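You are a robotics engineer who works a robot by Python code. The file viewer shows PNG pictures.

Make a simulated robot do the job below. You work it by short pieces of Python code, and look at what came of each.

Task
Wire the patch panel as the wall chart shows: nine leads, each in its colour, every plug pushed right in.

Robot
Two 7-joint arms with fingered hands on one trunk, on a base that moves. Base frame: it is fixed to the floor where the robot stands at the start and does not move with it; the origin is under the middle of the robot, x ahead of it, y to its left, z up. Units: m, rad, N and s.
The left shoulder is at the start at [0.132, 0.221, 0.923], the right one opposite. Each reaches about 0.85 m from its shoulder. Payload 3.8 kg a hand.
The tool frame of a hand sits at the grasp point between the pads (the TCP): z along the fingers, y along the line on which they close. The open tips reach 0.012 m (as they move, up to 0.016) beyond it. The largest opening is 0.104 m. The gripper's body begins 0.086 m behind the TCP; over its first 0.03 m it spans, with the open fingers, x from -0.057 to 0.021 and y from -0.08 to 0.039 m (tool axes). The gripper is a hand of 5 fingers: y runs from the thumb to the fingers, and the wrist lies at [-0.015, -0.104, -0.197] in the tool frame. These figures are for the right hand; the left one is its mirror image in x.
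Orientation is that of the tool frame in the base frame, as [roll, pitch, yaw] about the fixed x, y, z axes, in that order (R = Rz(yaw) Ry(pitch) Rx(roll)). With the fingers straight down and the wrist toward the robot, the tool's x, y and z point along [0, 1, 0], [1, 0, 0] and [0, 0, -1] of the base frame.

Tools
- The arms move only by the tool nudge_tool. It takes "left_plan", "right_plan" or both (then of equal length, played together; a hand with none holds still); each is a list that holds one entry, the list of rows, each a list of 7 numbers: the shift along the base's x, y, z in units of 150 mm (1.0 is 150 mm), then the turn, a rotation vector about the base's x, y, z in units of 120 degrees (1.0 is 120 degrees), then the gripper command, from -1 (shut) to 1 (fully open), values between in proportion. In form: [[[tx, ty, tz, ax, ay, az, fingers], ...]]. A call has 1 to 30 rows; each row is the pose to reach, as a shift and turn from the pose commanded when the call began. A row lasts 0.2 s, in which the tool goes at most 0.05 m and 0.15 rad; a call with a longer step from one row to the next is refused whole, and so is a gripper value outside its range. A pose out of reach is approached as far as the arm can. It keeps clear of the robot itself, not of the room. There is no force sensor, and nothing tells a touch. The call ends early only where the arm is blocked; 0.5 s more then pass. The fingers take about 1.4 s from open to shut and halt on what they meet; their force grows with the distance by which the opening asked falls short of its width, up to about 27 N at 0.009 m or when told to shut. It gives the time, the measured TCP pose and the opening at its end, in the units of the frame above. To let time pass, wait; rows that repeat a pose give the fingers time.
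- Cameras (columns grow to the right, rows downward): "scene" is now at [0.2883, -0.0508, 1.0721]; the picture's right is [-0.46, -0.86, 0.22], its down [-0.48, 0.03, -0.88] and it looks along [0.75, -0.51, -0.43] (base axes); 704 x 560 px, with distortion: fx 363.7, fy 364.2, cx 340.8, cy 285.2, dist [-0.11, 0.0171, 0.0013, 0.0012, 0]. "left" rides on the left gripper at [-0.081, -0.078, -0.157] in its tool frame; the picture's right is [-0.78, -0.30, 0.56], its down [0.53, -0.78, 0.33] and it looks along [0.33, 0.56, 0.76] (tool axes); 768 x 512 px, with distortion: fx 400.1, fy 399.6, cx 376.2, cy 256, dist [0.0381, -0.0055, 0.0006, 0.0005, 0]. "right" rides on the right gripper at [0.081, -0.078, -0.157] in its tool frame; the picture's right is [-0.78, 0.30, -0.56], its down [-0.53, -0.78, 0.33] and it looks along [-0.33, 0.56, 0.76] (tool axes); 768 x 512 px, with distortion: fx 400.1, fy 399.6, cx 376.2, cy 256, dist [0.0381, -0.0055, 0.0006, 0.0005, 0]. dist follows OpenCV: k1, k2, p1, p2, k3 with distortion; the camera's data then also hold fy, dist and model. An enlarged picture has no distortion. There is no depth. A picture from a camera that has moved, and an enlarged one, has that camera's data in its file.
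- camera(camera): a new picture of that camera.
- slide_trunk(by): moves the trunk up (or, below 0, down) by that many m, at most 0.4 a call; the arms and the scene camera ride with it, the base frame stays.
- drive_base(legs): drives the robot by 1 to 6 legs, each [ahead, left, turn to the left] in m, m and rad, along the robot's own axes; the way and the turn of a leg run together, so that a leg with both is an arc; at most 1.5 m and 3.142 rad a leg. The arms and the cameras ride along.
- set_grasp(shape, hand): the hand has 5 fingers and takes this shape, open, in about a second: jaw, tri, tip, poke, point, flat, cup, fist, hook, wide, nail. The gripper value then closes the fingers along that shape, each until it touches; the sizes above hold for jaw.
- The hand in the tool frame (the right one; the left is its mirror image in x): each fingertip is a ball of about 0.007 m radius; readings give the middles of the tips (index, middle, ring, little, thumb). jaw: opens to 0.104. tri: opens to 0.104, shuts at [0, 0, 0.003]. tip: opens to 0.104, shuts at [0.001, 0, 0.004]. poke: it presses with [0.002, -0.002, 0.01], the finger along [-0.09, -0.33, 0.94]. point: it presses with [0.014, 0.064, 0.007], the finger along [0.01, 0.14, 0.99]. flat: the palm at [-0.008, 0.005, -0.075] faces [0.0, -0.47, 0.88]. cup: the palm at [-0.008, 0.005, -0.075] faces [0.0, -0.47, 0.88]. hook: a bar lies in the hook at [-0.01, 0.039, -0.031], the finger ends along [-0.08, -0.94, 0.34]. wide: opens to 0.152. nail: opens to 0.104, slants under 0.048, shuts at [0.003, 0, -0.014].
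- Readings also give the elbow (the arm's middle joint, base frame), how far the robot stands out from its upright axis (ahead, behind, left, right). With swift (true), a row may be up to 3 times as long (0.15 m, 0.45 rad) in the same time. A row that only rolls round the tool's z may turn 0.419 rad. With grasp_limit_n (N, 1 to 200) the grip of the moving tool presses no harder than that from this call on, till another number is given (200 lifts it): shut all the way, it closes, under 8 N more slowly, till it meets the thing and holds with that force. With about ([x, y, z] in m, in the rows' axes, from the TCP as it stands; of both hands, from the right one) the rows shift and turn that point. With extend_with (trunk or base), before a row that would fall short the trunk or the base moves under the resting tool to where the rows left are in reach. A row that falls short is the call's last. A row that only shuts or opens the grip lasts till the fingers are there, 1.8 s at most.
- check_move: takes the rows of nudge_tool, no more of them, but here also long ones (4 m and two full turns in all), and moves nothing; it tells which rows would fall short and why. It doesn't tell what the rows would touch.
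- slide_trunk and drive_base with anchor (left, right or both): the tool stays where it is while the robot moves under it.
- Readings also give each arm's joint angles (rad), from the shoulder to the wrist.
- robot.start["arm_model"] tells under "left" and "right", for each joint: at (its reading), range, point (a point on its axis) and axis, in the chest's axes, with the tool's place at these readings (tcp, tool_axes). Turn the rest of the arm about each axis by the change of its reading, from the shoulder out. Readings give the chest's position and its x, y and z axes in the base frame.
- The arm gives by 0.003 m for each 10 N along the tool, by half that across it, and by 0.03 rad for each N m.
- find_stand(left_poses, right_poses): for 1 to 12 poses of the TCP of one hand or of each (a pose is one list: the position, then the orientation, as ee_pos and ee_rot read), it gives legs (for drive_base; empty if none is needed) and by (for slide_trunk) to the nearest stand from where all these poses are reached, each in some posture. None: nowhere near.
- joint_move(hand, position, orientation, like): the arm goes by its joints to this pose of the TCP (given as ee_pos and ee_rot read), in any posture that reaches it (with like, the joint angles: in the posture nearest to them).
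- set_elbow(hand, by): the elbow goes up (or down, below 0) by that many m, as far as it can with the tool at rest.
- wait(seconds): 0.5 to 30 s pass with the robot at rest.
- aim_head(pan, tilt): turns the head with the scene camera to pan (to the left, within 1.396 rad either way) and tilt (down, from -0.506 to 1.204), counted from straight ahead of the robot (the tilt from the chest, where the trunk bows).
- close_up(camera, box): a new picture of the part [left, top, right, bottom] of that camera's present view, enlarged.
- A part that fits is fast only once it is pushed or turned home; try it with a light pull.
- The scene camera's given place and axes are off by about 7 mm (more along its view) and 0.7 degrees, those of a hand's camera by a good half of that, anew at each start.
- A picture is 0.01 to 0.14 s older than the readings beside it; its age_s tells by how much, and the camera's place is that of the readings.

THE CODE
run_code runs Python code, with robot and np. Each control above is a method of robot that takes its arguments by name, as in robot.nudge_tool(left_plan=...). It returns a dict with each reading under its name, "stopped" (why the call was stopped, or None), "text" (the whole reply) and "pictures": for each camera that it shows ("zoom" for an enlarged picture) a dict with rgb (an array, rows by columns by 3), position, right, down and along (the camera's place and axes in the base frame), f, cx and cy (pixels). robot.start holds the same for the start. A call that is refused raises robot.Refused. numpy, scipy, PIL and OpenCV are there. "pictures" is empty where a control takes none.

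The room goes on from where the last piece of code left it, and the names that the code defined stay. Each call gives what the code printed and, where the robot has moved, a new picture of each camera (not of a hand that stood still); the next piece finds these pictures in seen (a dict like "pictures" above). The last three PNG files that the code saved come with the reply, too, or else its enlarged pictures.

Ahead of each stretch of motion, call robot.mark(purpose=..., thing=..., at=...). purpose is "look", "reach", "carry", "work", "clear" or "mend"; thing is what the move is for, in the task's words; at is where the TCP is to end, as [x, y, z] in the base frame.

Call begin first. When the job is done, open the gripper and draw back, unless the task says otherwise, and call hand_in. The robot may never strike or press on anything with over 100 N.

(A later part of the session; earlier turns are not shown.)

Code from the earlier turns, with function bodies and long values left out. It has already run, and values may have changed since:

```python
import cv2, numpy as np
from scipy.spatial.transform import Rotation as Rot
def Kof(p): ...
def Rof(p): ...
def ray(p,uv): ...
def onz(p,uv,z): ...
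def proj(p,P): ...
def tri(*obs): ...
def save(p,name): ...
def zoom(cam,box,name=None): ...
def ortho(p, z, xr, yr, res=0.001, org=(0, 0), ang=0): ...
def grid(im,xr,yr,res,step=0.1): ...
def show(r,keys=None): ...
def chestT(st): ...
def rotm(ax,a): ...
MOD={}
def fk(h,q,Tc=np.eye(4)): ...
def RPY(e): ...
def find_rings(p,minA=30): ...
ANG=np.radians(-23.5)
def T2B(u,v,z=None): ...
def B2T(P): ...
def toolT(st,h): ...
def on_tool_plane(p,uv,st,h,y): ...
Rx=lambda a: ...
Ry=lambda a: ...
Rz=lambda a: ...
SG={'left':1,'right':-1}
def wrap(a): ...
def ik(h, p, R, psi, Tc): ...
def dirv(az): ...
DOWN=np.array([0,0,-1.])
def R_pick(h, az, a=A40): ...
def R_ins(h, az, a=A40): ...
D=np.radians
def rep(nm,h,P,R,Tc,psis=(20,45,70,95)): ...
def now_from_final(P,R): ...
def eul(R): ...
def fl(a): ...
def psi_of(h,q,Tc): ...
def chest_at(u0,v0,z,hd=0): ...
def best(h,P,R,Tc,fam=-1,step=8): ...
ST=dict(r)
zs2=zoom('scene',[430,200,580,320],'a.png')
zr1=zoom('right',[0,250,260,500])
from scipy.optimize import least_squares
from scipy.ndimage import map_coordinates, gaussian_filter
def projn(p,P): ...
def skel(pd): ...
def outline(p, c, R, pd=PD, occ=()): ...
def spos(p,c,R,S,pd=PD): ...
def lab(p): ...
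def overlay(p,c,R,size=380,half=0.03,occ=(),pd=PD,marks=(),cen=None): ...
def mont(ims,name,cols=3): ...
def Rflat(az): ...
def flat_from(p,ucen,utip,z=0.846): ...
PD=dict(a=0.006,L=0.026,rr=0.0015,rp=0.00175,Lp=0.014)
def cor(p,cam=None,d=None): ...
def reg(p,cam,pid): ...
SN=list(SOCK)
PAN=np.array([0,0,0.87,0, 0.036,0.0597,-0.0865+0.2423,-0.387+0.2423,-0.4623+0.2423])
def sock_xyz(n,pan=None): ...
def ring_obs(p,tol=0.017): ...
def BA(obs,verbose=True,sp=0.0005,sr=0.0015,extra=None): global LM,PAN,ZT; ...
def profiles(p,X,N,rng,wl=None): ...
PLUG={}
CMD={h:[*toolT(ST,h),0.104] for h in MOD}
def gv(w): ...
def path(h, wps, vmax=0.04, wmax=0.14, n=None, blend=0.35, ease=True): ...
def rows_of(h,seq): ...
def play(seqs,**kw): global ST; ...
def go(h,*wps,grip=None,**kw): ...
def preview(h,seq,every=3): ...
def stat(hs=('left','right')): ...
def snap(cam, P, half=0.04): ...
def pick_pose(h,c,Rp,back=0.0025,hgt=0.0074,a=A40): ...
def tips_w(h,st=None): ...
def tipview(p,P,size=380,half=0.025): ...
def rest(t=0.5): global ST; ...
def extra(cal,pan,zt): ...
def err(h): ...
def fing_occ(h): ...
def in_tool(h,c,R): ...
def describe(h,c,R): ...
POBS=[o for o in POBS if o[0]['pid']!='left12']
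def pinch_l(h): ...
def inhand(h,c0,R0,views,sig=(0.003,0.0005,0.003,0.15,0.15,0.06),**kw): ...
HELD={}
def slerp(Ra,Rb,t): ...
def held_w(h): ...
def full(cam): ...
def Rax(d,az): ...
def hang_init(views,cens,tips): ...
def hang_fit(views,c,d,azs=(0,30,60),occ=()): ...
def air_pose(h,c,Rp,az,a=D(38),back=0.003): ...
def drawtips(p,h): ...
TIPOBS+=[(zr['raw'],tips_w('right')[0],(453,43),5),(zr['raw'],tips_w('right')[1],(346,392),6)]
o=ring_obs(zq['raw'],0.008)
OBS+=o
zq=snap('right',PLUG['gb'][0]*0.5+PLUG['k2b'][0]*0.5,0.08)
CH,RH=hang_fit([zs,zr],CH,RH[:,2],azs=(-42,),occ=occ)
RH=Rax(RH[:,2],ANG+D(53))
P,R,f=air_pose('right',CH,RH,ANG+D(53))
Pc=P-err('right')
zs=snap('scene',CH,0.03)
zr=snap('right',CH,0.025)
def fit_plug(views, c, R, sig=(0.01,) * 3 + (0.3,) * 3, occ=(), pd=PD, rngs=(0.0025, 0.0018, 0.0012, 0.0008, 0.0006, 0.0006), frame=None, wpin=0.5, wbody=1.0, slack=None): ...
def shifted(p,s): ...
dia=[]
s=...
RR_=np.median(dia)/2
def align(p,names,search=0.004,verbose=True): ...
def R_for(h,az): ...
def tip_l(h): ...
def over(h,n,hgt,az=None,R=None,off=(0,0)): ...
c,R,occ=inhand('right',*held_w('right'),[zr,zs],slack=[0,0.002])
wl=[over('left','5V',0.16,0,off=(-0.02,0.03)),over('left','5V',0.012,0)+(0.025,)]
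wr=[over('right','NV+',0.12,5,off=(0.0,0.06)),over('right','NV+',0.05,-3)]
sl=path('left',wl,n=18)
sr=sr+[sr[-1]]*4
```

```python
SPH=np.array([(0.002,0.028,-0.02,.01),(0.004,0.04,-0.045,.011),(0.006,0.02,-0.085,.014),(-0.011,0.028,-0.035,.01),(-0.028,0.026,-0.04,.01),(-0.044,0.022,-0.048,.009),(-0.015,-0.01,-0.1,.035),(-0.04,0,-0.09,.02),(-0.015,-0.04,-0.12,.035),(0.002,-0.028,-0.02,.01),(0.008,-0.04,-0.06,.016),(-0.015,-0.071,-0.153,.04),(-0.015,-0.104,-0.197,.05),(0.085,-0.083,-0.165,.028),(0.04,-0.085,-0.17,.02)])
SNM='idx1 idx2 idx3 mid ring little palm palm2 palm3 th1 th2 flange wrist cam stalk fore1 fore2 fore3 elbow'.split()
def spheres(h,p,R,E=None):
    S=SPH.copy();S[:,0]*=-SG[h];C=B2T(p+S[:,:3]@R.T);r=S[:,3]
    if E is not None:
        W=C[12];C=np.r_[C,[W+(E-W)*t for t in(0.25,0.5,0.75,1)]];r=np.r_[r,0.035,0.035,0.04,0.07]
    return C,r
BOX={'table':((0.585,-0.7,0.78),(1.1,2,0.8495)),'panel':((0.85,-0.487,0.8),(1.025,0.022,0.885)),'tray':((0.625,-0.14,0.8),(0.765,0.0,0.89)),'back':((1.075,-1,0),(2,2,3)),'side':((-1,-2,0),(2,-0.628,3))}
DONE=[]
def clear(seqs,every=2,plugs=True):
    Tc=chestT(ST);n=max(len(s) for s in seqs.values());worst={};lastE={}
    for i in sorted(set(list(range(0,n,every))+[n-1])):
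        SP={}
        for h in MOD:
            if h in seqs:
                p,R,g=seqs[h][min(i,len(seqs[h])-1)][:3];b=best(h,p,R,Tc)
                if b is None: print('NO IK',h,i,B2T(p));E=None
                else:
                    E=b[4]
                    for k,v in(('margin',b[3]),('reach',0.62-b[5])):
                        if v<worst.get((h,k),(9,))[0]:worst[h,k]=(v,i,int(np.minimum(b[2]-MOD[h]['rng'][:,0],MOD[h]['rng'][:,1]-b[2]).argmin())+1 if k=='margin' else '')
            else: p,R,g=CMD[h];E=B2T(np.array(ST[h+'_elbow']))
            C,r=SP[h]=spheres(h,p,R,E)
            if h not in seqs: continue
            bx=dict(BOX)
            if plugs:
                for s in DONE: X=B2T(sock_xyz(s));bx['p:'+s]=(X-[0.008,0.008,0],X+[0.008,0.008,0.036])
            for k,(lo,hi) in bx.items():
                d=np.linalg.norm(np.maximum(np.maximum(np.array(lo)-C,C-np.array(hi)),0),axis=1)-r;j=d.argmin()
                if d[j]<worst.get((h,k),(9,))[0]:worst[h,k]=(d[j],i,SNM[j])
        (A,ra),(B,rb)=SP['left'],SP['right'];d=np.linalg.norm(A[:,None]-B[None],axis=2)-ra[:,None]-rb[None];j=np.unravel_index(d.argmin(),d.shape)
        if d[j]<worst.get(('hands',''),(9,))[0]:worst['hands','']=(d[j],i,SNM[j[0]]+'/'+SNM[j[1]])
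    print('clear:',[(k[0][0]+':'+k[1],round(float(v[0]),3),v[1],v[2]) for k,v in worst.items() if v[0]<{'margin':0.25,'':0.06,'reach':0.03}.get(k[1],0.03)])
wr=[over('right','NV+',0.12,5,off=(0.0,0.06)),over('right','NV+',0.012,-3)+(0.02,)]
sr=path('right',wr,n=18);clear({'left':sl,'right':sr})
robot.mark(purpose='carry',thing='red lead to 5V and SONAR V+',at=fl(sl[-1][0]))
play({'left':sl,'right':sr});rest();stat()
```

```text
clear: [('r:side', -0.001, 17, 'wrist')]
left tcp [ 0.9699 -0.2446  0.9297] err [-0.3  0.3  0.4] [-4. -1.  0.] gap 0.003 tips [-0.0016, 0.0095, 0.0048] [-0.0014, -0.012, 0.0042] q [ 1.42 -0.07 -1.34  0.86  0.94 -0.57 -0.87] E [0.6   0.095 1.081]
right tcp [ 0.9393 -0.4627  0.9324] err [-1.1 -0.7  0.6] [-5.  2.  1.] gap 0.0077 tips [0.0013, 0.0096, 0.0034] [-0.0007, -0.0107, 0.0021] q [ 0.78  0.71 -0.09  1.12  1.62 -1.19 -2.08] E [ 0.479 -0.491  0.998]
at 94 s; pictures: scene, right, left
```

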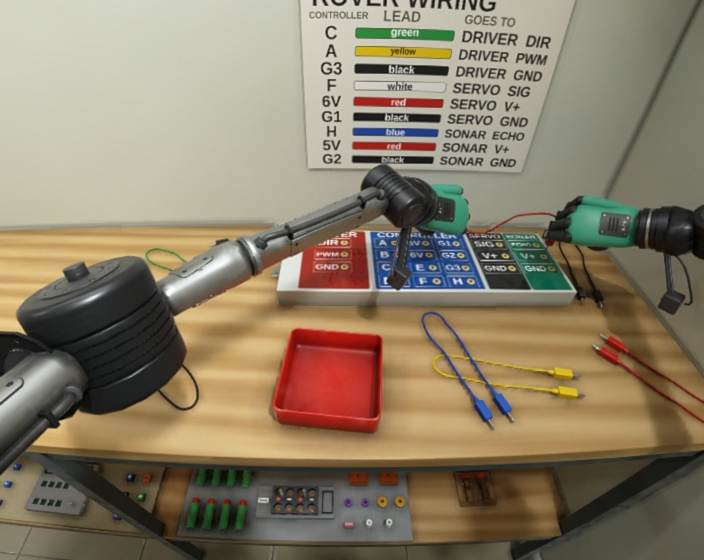

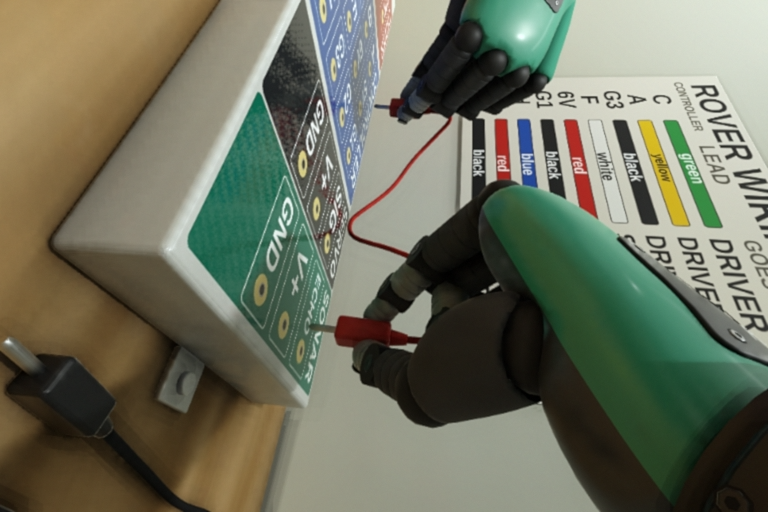

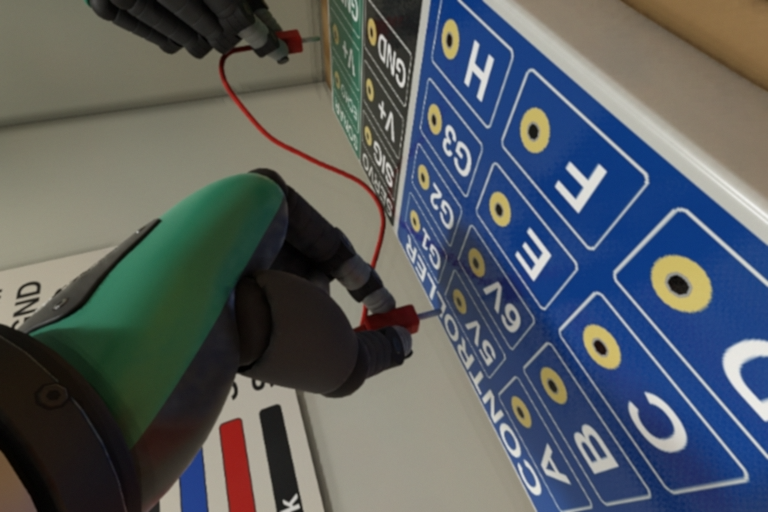

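```python
OTH={'left':'right','right':'left'}
def near(n,k=5): return [n]+sorted([m for m in SN if m!=n and m not in DONE],key=lambda m:np.linalg.norm(sock_xyz(m)-sock_xyz(n)))[:k]
def hand_occ(h,p,c):
    # finger capsules that stand between this camera and the plug
    P,R=toolT(ST,h);T=np.array(ST[h+'_fingertips']);s=-SG[h];L=lambda v:P+R@np.array(v);out=[]
    side=((p['position']-c)@R[:,1])/np.linalg.norm(p['position']-c)
    th=[(L(T[4]+[0,0.001,0]),L(T[4]+[0,-0.012,-0.018]),0.0095),(L(T[4]+[0,-0.012,-0.018]),L(T[4]+[0.005*s,-0.02,-0.05]),0.0115)]
    ix=[(L(T[0]),L(T[0]+[0.001*s,0.016,-0.014]),0.0085),(L(T[0]+[0.001*s,0.016,-0.014]),L(T[0]+[0.003*s,0.028,-0.04]),0.0105)]
    out+=th if side<0.15 else [(L(T[4]),L(T[4]),0.007)]
    out+=ix if side>-0.15 else [(L(T[0]),L(T[0]),0.0062)]
    return out
LOC={}
def locate(h,n,cams=None,name='a.png',rngs=(0.003,0.0022,0.0015,0.001,0.0007,0.0006),search=0.004,ims=None):
    c,R=held_w(h);X=sock_xyz(n);views=[];cams=cams or (h,OTH[h],'scene')
    for cam in cams:
        p=full(cam);u=projn(p,np.array([X,c]));H,W=p['rgb'].shape[:2]
        if (c-p['position'])@p['along']<0.05 or u.min()<5 or u[:,0].max()>W-5 or u[:,1].max()>H-5: print(' ',cam,'out of view');continue
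        z=snap(cam,(X+c)/2,0.032);q=align(z,near(n),search)
        if q is None:
            if cam!=h: continue
            q=z
        q['occ']=hand_occ(h,q,c);views.append(q)
    Rt=toolT(ST,h)[1]
    # first each view alone, to find the plug; then all together
    sh=[]
    for q in views:
        c1,R1,inl=fit_plug([q],c,R,(1e-5,)*3+(0.05,0.05,0.03),slack=[0.003],rngs=rngs);sh.append(fit_plug.shift.get(0,np.zeros(2)))
    A=np.eye(3)/0.002**2;b=np.zeros(3)
    for q,s in zip(views,sh):
        u=projn(q,c)[0];J=np.array([(projn(q,c+e*1e-4)[0]-u)/1e-4 for e in np.eye(3)]).T;sc=np.linalg.norm(J[0]);w=1/(0.0003*sc)**2;A+=J.T@J*w;b+=J.T@s*w
    c1=c+np.linalg.solve(A,b)
    c2,R2,inl=fit_plug(views,c1,R,(0.002,0.002,0.002,0.08,0.08,0.04),rngs=(0.0012,0.0008,0.0006,0.0006),slack=[0.0002]*len(views))
    tip=c2+0.027*R2[:,2];off=B2T(tip-X);tilt=np.degrees(B2T(R2[:,2])[:2])
    print(h,n,'tip-socket mm',np.round(off*1000,2),'tilt deg',np.round(tilt,1),'inl',inl,'moved',np.round(B2T(c2-c)*1000,1),'slack',[np.round(v,1).tolist() for v in fit_plug.shift.values()]);describe(h,c2,R2)
    LOC[h]=(n,c2,R2,views);out=[]
    for i,q in enumerate(views):
        q=shifted(q,fit_plug.shift.get(i,(0,0)))
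        out.append(overlay(q,c2,R2,380,0.027,occ=q['occ'],marks=[X],cen=(X+c2-0.008*R2[:,2])/2))
    if ims is None: mont(out,name)
    else: ims+=out
    return off,tilt
def adopt(h):
    n,c,R,_=LOC[h];HELD[h]=in_tool(h,c,R)
locate('left','5V',name='a.png');locate('right','NV+',name='b.png');
```

```text
left [('5V', [-1.5, -0.0], 0.26)]
  right [('5V', [-0.2, -0.5], 0.16), ('G2', [-0.1, -0.6], 0.25)]
  scene [('5V', [0.3, -0.1], 0.32), ('6V', [0.3, -0.1], 0.34), ('G1', [0.4, -0.1], 0.31), ('A', [0.3, -0.1], 0.21), ('G2', [0.4, -0.1], 0.31), ('B', [0.1, -0.1], 0.09)]
left 5V tip-socket mm [-0.65  2.33 11.3 ] tilt deg [-1.6  3.2] inl [0.96, 0.88, 0.48] moved [ 0.4  0.7 -1.2] slack [[-0.2, 0.3], [0.3, -0.1], [0.1, 0.2]]
in tool c [-0.9 -0.1  9.4] a 36.5 side -0.1 roll 2.8 tip [-22.6  -0.2  25.5]
  right [('NV+', [0.1, -1.0], 0.21), ('ECHO', [0.0, -1.0], 0.22), ('NGND', [0.2, -1.0], 0.21)]
  left [('NV+', [-1.3, 0.9], 0.15), ('ECHO', [-1.5, 0.4], 0.18)]
  scene [('NV+', [0.6, -0.1], 0.29), ('ECHO', [0.5, -0.1], 0.3), ('NGND', [0.6, -0.1], 0.3), ('SV+', [0.8, -0.8], 0.16), ('SIG', [0.8, -0.9], 0.15), ('SGND', [1.1, -0.7], 0.15)]
right NV+ tip-socket mm [ 0.64  0.89 12.22] tilt deg [-2.   1.9] inl [0.92, 0.95, 0.82] moved [ 2.3  1.1 -0.4] slack [[-0.5, 0.1], [-0.6, -0.8], [-0.3, -0.2]]
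in tool c [4.1 0.6 8.4] a 37.4 side -7.4 roll 1.8 tip [25.4 -2.9 24.7]
at 94 s; pictures: a.png, b.png
```

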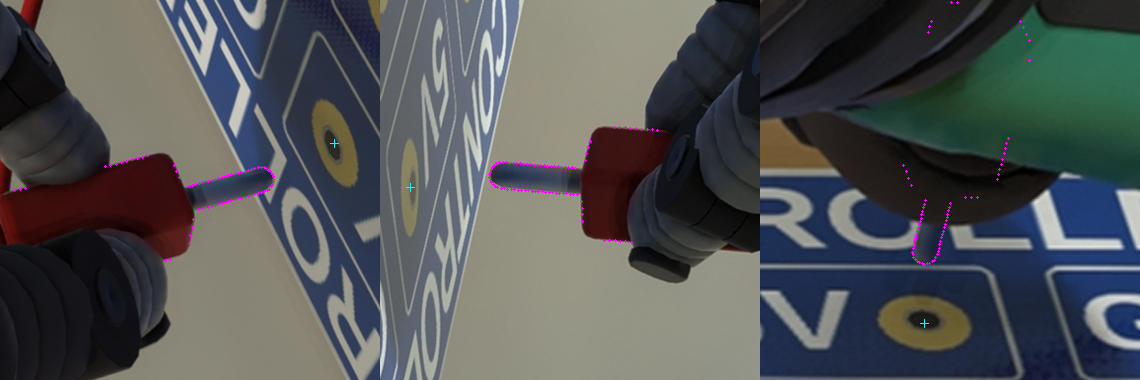

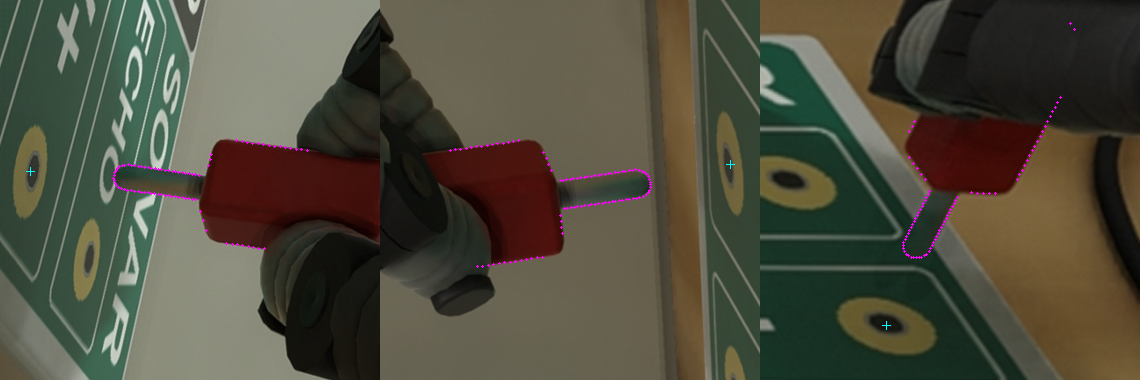

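```python
def corrected(h,hgt,yaw=0,tiltgain=1.0,off=(0,0)):
    n,c,R,_=LOC[h];d=R[:,2];tip=c+0.027*d;ax=np.cross(d,DOWN);Q=Rz(D(yaw))@Rot.from_rotvec(ax*tiltgain).as_matrix()
    return sock_xyz(n)+T2B(*off,hgt)+Q@(CMD[h][0]-tip),Q@CMD[h][1],CMD[h][2]
adopt('left');adopt('right')
sl=path('left',[corrected('left',0.003)],n=3);sr=path('right',[corrected('right',0.003,yaw=-6)],n=3);clear({'left':sl,'right':sr})
robot.mark(purpose='carry',thing='red lead to 5V and SONAR V+',at=fl(sl[-1][0]))
play({'left':sl,'right':sr});rest();stat()
locate('left','5V',name='a.png');locate('right','NV+',name='b.png');
```

```text
clear: [('r:side', 0.006, 0, 'wrist')]
left tcp [ 0.9701 -0.2468  0.9207] err [-0.5 -1.4 -0.2] [-4.  1.  1.] gap 0.003 tips [-0.0016, 0.0095, 0.0048] [-0.0018, -0.0128, 0.0034] q [ 1.43 -0.04 -1.44  0.9   0.92 -0.46 -0.76] E [0.6   0.102 1.077]
right tcp [ 0.937  -0.4611  0.9231] err [-1.1  0.4  0.6] [-1.  1.  3.] gap 0.0077 tips [0.0013, 0.0096, 0.0034] [-0.0007, -0.0107, 0.0021] q [ 0.66  0.74 -0.08  1.27  1.57 -1.02 -1.98] E [ 0.458 -0.494  0.981]
  left [('5V', [-1.5, -1.2], 0.2), ('6V', [-1.5, -1.2], 0.25)]
  right [('5V', [0.7, 1.2], 0.13), ('G2', [0.8, 1.2], 0.23)]
  scene [('5V', [0.4, -0.1], 0.22), ('6V', [0.4, -0.1], 0.33), ('G1', [0.4, -0.1], 0.31), ('A', [0.6, 0.0], 0.13), ('G2', [0.4, -0.1], 0.32), ('B', [1.7, 0.1], 0.06)]
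left 5V tip-socket mm [-0.42 -0.3   2.52] tilt deg [-0.2 -0.7] inl [0.93, 0.98, 0.64] moved [-0.8  1.7  0.1] slack [[-0.1, 1.6], [0.2, -0.0], [0.5, 0.4]]
in tool c [-1.3 -1.8  8.7] a 36.4 side 0.6 roll 2.4 tip [-23.   -1.5  24.8]
  right [('NV+', [1.0, 1.3], 0.18), ('ECHO', [1.0, 1.4], 0.2), ('NGND', [1.0, 1.2], 0.2)]
  left [('NV+', [-1.4, -1.2], 0.1), ('SGND', [-1.2, -1.8], 0.12)]
  scene [('NV+', [0.5, -0.1], 0.27), ('ECHO', [0.5, -0.0], 0.3), ('NGND', [0.6, -0.0], 0.29), ('SV+', [0.8, -0.8], 0.15), ('SIG', [0.9, -0.8], 0.15), ('SGND', [1.1, -0.7], 0.15)]
right NV+ tip-socket mm [0.75 0.57 3.33] tilt deg [0.3 0.3] inl [0.99, 0.89, 0.76] moved [ 0.9 -0.5  0.3] slack [[-0.0, -1.0], [-0.1, 1.7], [0.7, 0.4]]
in tool c [3.2 0.3 8.9] a 37.7 side -7.3 roll 0.4 tip [24.4 -3.1 25.3]
at 95 s; pictures: scene, right, left, a.png, b.png
```

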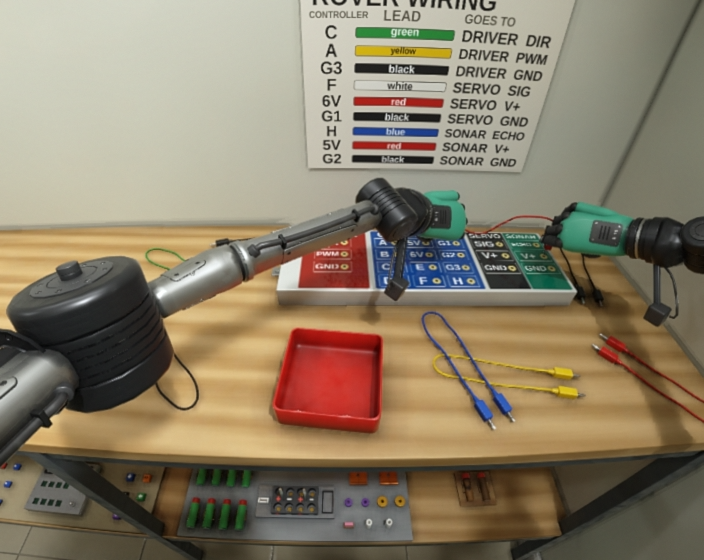

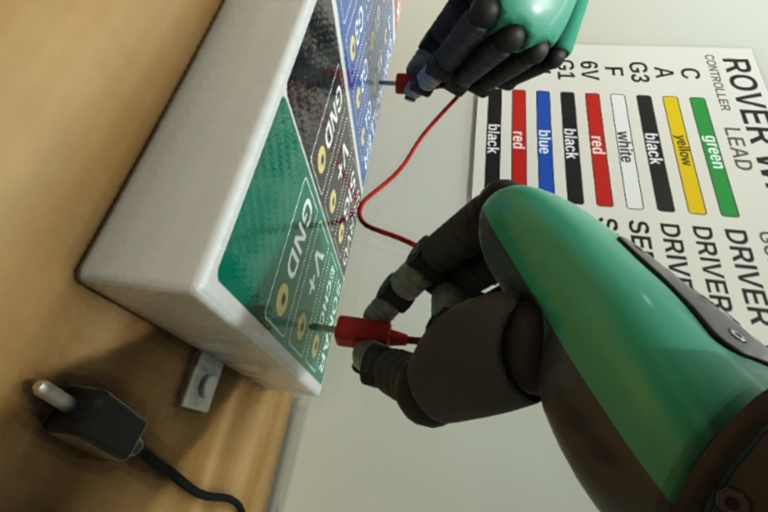

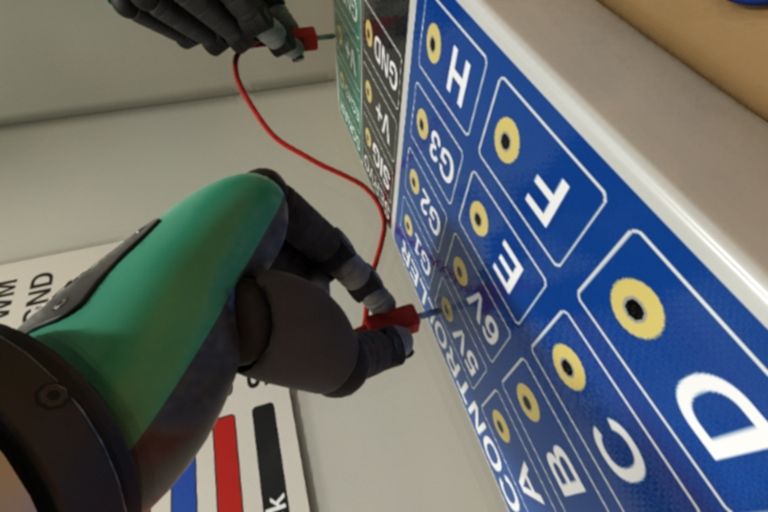

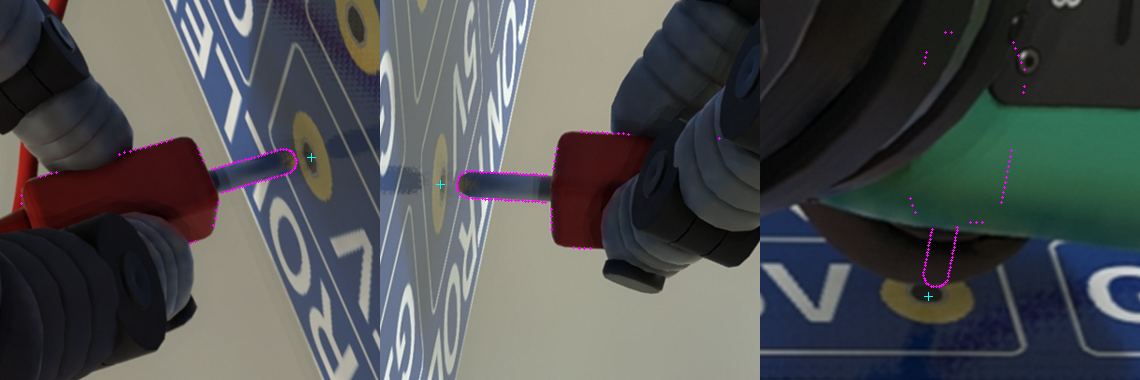

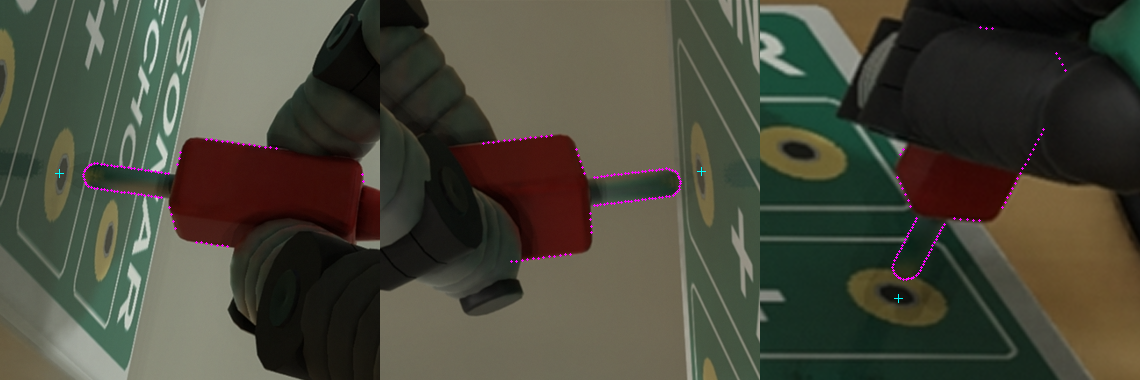

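```python
adopt('left');adopt('right')
def feed(h,d0,d1,step=0.0035,**kw):
    a=corrected(h,d0,**kw);n=max(1,int(np.ceil((d0-d1)/step)))
    return [a]+[(a[0]+DOWN*(d0-d1)*k/n,a[1],a[2]) for k in range(1,n+1)]
robot.mark(purpose='work',thing='red lead: push plugs into 5V and SONAR V+',at=fl(corrected('left',-0.014)[0]))
play({'left':feed('left',0.002,-0.005,tiltgain=0),'right':feed('right',0.002,-0.005,tiltgain=0,off=(0.0002,0.0001))});rest();stat()
def outline(p,c,R,pd=PD,occ=(),_o=outline):
    S,sc=_o(p,c,R,pd,occ)
    if len(S)==0: return S,sc
    box,pin=skel(pd);V=np.r_[box,pin];P=V[S[:,1].astype(int)]*(1-S[:,3:4])+V[S[:,2].astype(int)]*S[:,3:4];P=c+P@R.T
    if abs(R[2,2])>0.8: S=S[(S[:,0]==0)|(P[:,2]>PAN[2]+0.0015)]
    return S,sc
locate('left','5V',name='a.png',cams=('left','right'));locate('right','NV+',name='b.png');
```

```text
left tcp [ 0.9705 -0.2448  0.9146] err [0.2 0.1 1.3] [-1.  3. -1.] gap 0.003 tips [-0.0016, 0.0095, 0.0048] [-0.0018, -0.0128, 0.0034] q [ 1.46 -0.04 -1.51  0.88  0.96 -0.42 -0.72] E [0.601 0.103 1.084]
right tcp [ 0.9364 -0.4616  0.9161] err [-1.1  0.4  1.9] [-1.  1.  3.] gap 0.0077 tips [0.0013, 0.0096, 0.0034] [-0.0013, -0.0101, 0.0014] q [ 0.65  0.73 -0.08  1.26  1.57 -1.02 -2.  ] E [ 0.456 -0.494  0.978]
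  left [('5V', [-0.0, -0.1], 0.18), ('6V', [0.0, -0.1], 0.22)]
  right [('5V', [-0.8, 0.2], 0.11), ('G2', [-0.7, 0.1], 0.23)]
left 5V tip-socket mm [ 0.25  0.09 -3.26] tilt deg [-0.5 -0.9] inl [0.92, 1.0] moved [ 0.4 -1.5  0.3] slack [[-0.2, -0.0], [-0.2, -0.1]]
in tool c [-0.8 -0.3  8.8] a 36.3 side 0.9 roll 2.5 tip [-22.6   0.1  24.8]
  right [('NV+', [-0.5, 0.2], 0.13), ('ECHO', [-0.5, 0.4], 0.19), ('NGND', [-0.4, -0.0], 0.15)]
  left [('NV+', [0.1, -0.2], 0.08), ('SGND', [-0.3, -0.8], 0.13)]
  scene [('NV+', [0.6, -0.1], 0.28), ('ECHO', [0.3, -0.1], 0.26), ('NGND', [0.6, -0.1], 0.28), ('SV+', [1.0, -0.9], 0.16), ('SIG', [0.9, -0.8], 0.15), ('SGND', [0.4, -1.0], 0.15)]
right NV+ tip-socket mm [ 0.54  0.08 -3.56] tilt deg [ 1.8 -0.5] inl [1.0, 0.97, 0.75] moved [-0.3  0.4  0.1] slack [[0.7, -0.8], [0.8, 1.2], [0.6, 0.3]]
in tool c [3.4 0.6 8.6] a 39.3 side -7.9 roll 0.5 tip [24.1 -3.1 25.5]
at 97 s; pictures: scene, right, left, a.png, b.png
```

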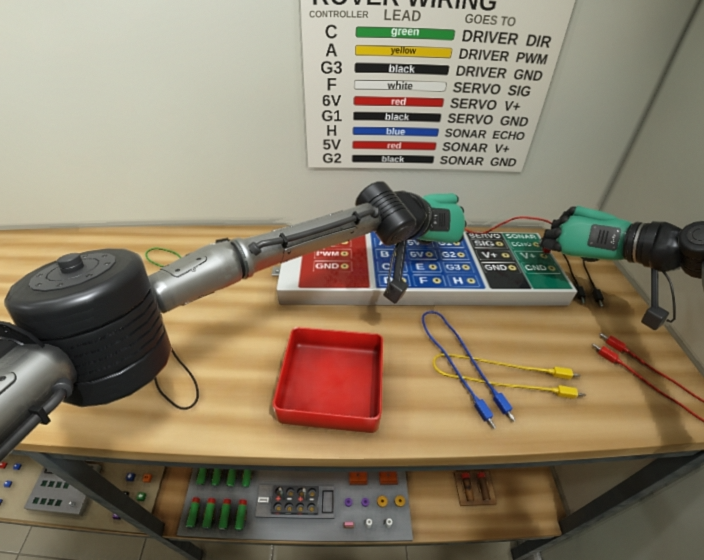

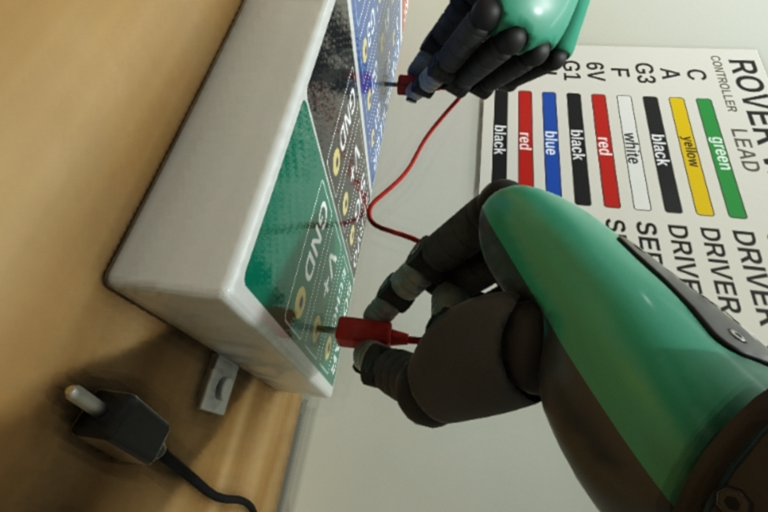

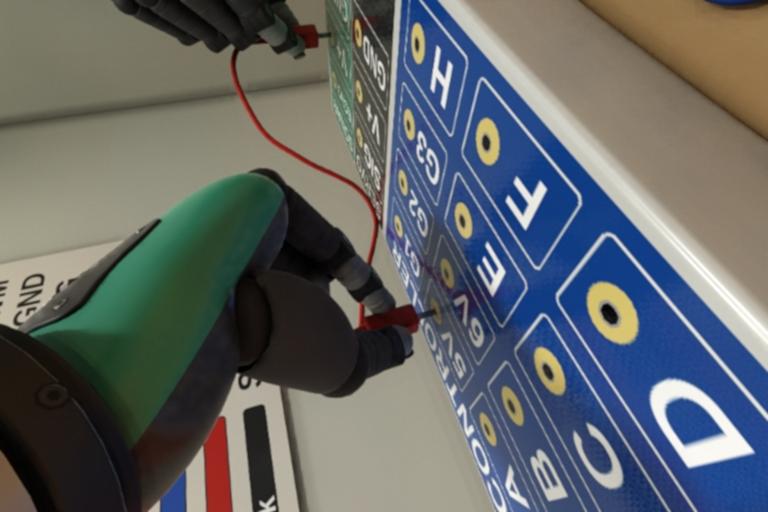

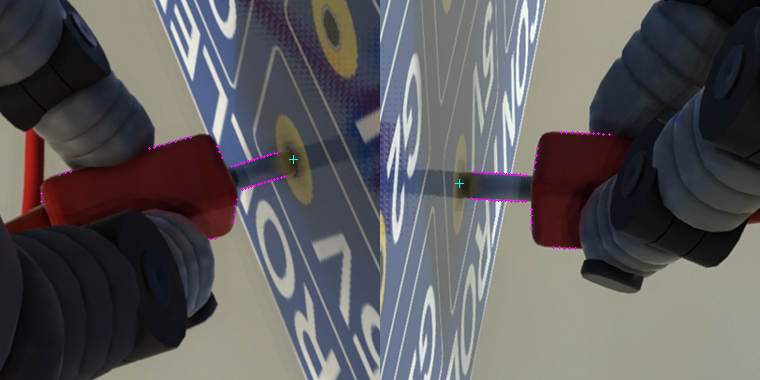

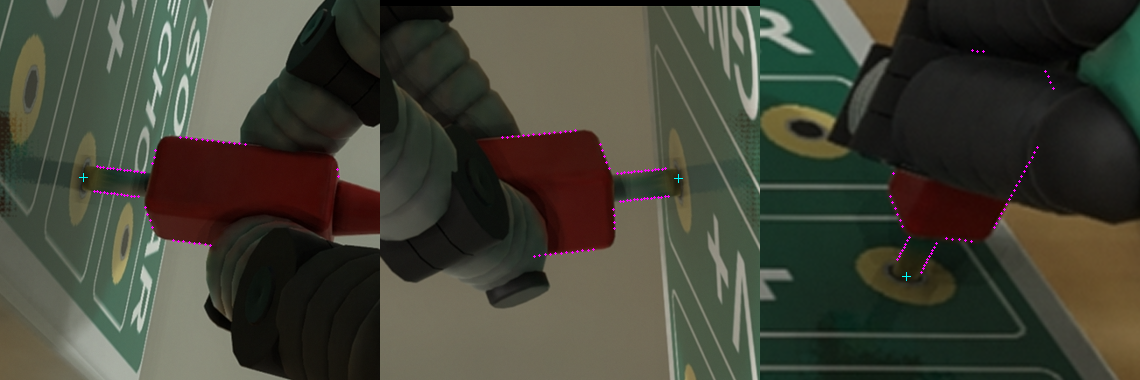

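```python
adopt('left');adopt('right')
def push(h,dz,step=0.0035):
    p,R,g=CMD[h];n=max(1,int(np.ceil(abs(dz)/step)));return [(p+DOWN*dz*k/n,R,g) for k in range(1,n+1)]
play({'left':push('left',0.0125),'right':push('right',0.0125)});rest();stat()
locate('left','5V',name='a.png',cams=('left','right'));locate('right','NV+',name='b.png');
```

```text
left tcp [ 0.969  -0.2455  0.9075] err [-1.5  0.1  6.7] [-11.  -6.  -2.] gap 0.0036 tips [0.0005, 0.01, 0.004] [-0.001, -0.0112, 0.0031] q [ 1.44 -0.04 -1.51  0.87  0.94 -0.4  -0.72] E [0.599 0.098 1.078]
right tcp [ 0.9362 -0.461   0.9093] err [-1.1  1.   7.6] [ -3. -10.  -0.] gap 0.0076 tips [0.0013, 0.0096, 0.0034] [-0.0038, -0.0103, 0.002] q [ 0.64  0.72 -0.08  1.25  1.58 -1.   -2.03] E [ 0.452 -0.491  0.974]
  left [('5V', [-2.6, 0.2], 0.14), ('6V', [-2.6, 0.2], 0.18)]
  right [('5V', [0.6, 1.1], 0.09), ('G2', [0.6, 1.0], 0.21)]
left 5V tip-socket mm [ 0.18  0.2  -9.13] tilt deg [2.5 0.1] inl [0.86, 0.94] moved [0.  0.3 1.1] slack [[-0.6, 0.1], [-0.5, -0.3]]
in tool c [ 0.1 -0.7  8.2] a 38.6 side -0.5 roll 2.0 tip [-21.   -0.9  25. ]
  right [('NV+', [0.9, 0.4], 0.11), ('ECHO', [0.9, 0.7], 0.14), ('NGND', [0.9, 0.3], 0.12)]
  left [('NV+', [-2.7, 0.3], 0.06), ('SGND', [-2.9, -0.4], 0.13)]
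  scene [('NV+', [0.5, 0.1], 0.21), ('ECHO', [0.1, -0.1], 0.21), ('NGND', [0.5, -0.0], 0.28), ('SV+', [0.8, -0.8], 0.15), ('SIG', [0.9, -0.8], 0.15), ('SGND', [1.0, -0.7], 0.15)]
right NV+ tip-socket mm [ 0.48 -0.25 -9.23] tilt deg [ 1.1 -3. ] inl [1.0, 0.74, 0.78] moved [0.4 0.3 1. ] slack [[1.1, -0.9], [2.5, -0.3], [0.6, -0.4]]
in tool c [2.4 1.1 8.3] a 38.3 side -10.7 roll 2.5 tip [23.2 -3.9 24.8]
at 98 s; pictures: scene, right, left, a.png, b.png
```

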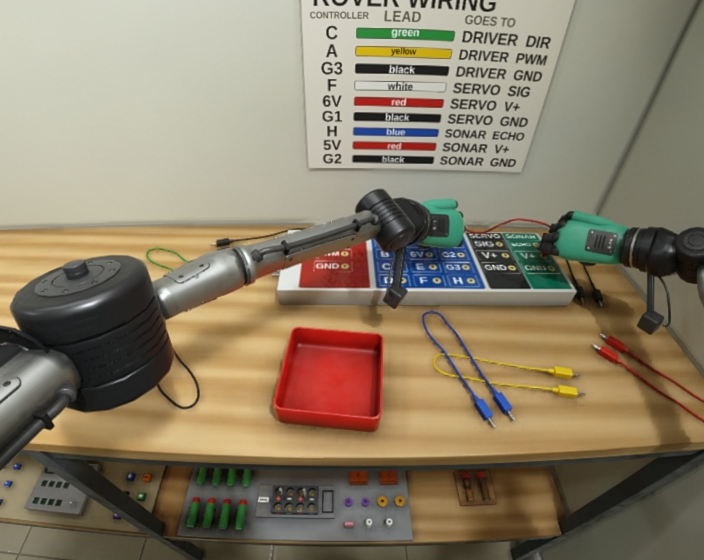

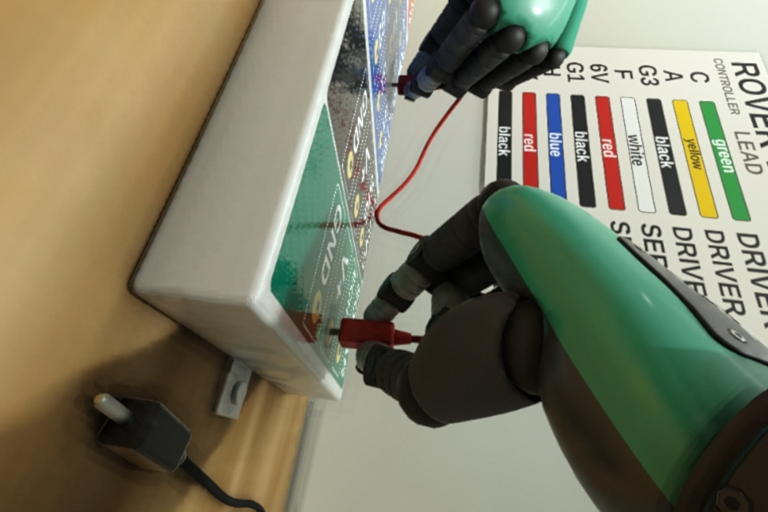

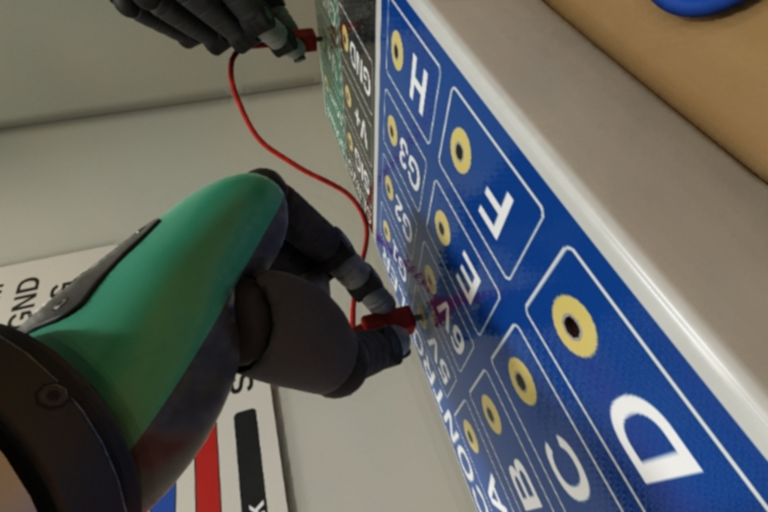

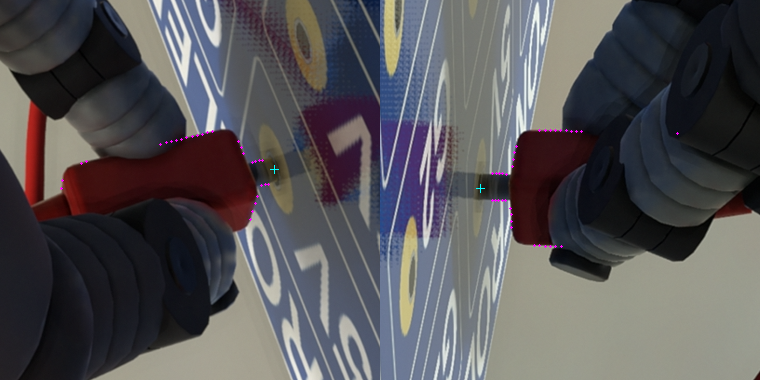

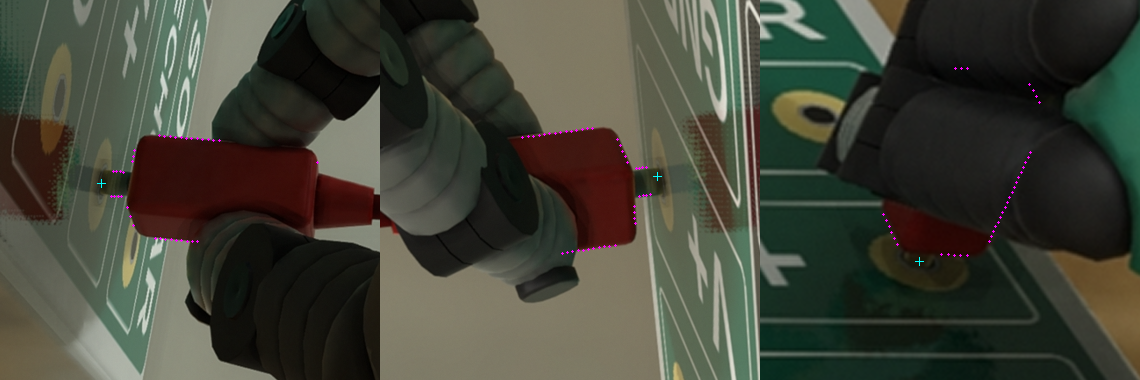

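```python
adopt('left');adopt('right')
play({'left':push('left',0.004,0.002),'right':push('right',0.004,0.002)});rest();stat()
locate('left','5V',name='a.png',cams=('left','right'),search=0.005);locate('right','NV+',name='b.png',cams=('right','scene'),search=0.005);
```

```text
left tcp [ 0.9691 -0.2473  0.9064] err [-2.1 -1.6  9.6] [-13.  -6.  -1.] gap 0.0038 tips [0.0005, 0.01, 0.004] [-0.0007, -0.0105, 0.0027] q [ 1.44 -0.05 -1.51  0.86  0.94 -0.4  -0.72] E [0.598 0.098 1.076]
right tcp [ 0.9365 -0.4609  0.9082] err [-0.8  1.  10.5] [ -3. -13.   1.] gap 0.0076 tips [0.0013, 0.0096, 0.0034] [-0.0038, -0.0103, 0.002] q [ 0.64  0.71 -0.07  1.25  1.58 -1.   -2.04] E [ 0.454 -0.489  0.976]
  left [('5V', [-0.6, 0.6], 0.12), ('6V', [-0.6, 0.5], 0.16)]
  right [('5V', [-0.6, -0.2], 0.08), ('G2', [-0.6, -0.3], 0.2)]
left 5V tip-socket mm [  0.24   0.22 -10.01] tilt deg [1.8 1.3] inl [0.86, 0.93] moved [0.3 1.3 0.2] slack [[0.3, -0.2], [0.3, -0.0]]
in tool c [ 0.4 -1.9  8.3] a 37.8 side -1.8 roll 1.5 tip [-20.9  -2.8  24.8]
  right [('NV+', [-0.5, -0.7], 0.09), ('ECHO', [-0.6, -0.3], 0.12), ('NGND', [-0.5, -0.8], 0.11)]
  scene [('NV+', [0.5, 0.1], 0.2), ('ECHO', [0.2, -0.2], 0.21), ('NGND', [0.6, -0.1], 0.28), ('SV+', [1.0, -0.8], 0.15), ('SIG', [0.9, -0.9], 0.15), ('SGND', [0.9, -0.9], 0.16)]
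right NV+ tip-socket mm [-0.67 -0.38 -9.84] tilt deg [-0.3 -3. ] inl [0.97, 0.82] moved [-0.8 -0.3  0.5] slack [[-0.3, -0.4], [0.1, -0.1]]
in tool c [2.4 0.8 7.4] a 36.8 side -10.9 roll 2.7 tip [23.6 -4.3 23.3]
at 100 s; pictures: scene, a.png, b.png
```

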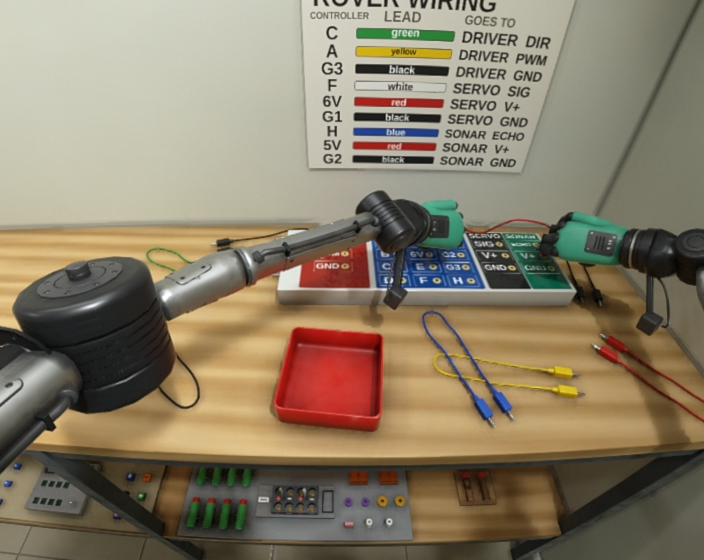

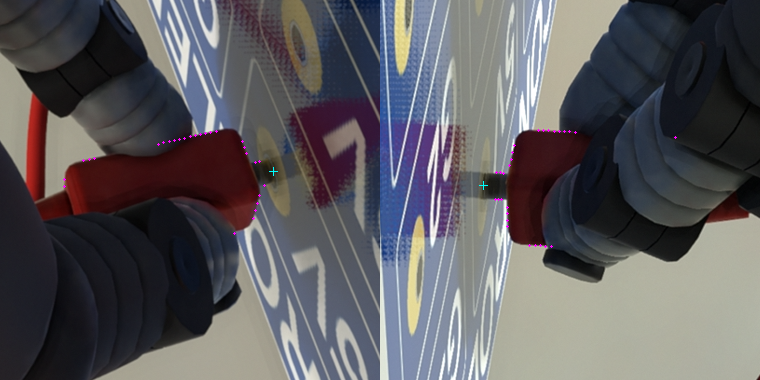

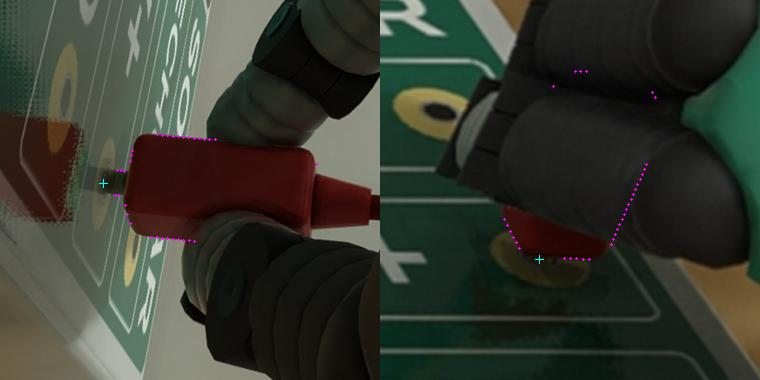

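```python
adopt('left');adopt('right')
play({'left':push('left',0.005,0.0025),'right':push('right',0.005,0.0025)});rest();stat()
locate('left','5V',name='a.png',cams=('left','right'),search=0.005);locate('right','NV+',name='b.png',cams=('right','scene'),search=0.005);
```

```text
left tcp [ 0.9686 -0.2454  0.9026] err [-1.8  0.3 10.8] [-12.  -9.  -3.] gap 0.0038 tips [0.0005, 0.01, 0.004] [-0.0008, -0.0113, 0.003] q [ 1.43 -0.05 -1.52  0.85  0.94 -0.39 -0.72] E [0.602 0.096 1.077]
right tcp [ 0.9356 -0.4609  0.9037] err [-1.6  1.4 11. ] [ -6. -14.  -2.] gap 0.0076 tips [0.0013, 0.0096, 0.0034] [-0.001, -0.0095, 0.0025] q [ 0.64  0.71 -0.07  1.24  1.58 -1.   -2.05] E [ 0.452 -0.488  0.972]
  left [('5V', [-0.9, 1.4], 0.03), ('6V', [-1.1, 0.3], 0.16)]
  right [('5V', [1.6, 1.1], 0.09), ('G2', [1.5, 0.8], 0.19)]
left 5V tip-socket mm [ -0.14   0.35 -14.27] tilt deg [1.3 0.9] inl [0.87, 0.81] moved [ 0.3 -1.5 -0.5] slack [[-1.3, 0.4], [-1.2, -0.4]]
in tool c [ 0.2 -0.4  8.8] a 37.2 side -1.3 roll 1.0 tip [-21.3  -1.   25.1]
  right [('NV+', [1.3, 0.6], 0.06), ('ECHO', [1.5, 0.7], 0.12), ('NGND', [1.5, 0.4], 0.11)]
  scene [('NV+', [-0.2, 0.3], 0.08), ('ECHO', [0.2, -0.2], 0.22), ('NGND', [0.6, -0.1], 0.3), ('SV+', [1.2, -0.7], 0.15), ('SIG', [0.7, -0.9], 0.15), ('SGND', [1.0, -0.9], 0.16)]
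right NV+ tip-socket mm [ -0.31  -0.21 -13.68] tilt deg [ 0.7 -2.2] inl [1.0, 0.72] moved [ 0.8 -0.2  0.7] slack [[-0.2, -0.2], [0.1, -0.1]]
in tool c [1.4 0.8 7.6] a 37.5 side -10.0 roll 3.0 tip [22.5 -3.9 23.8]
at 101 s; pictures: scene, right, left, a.png, b.png
```

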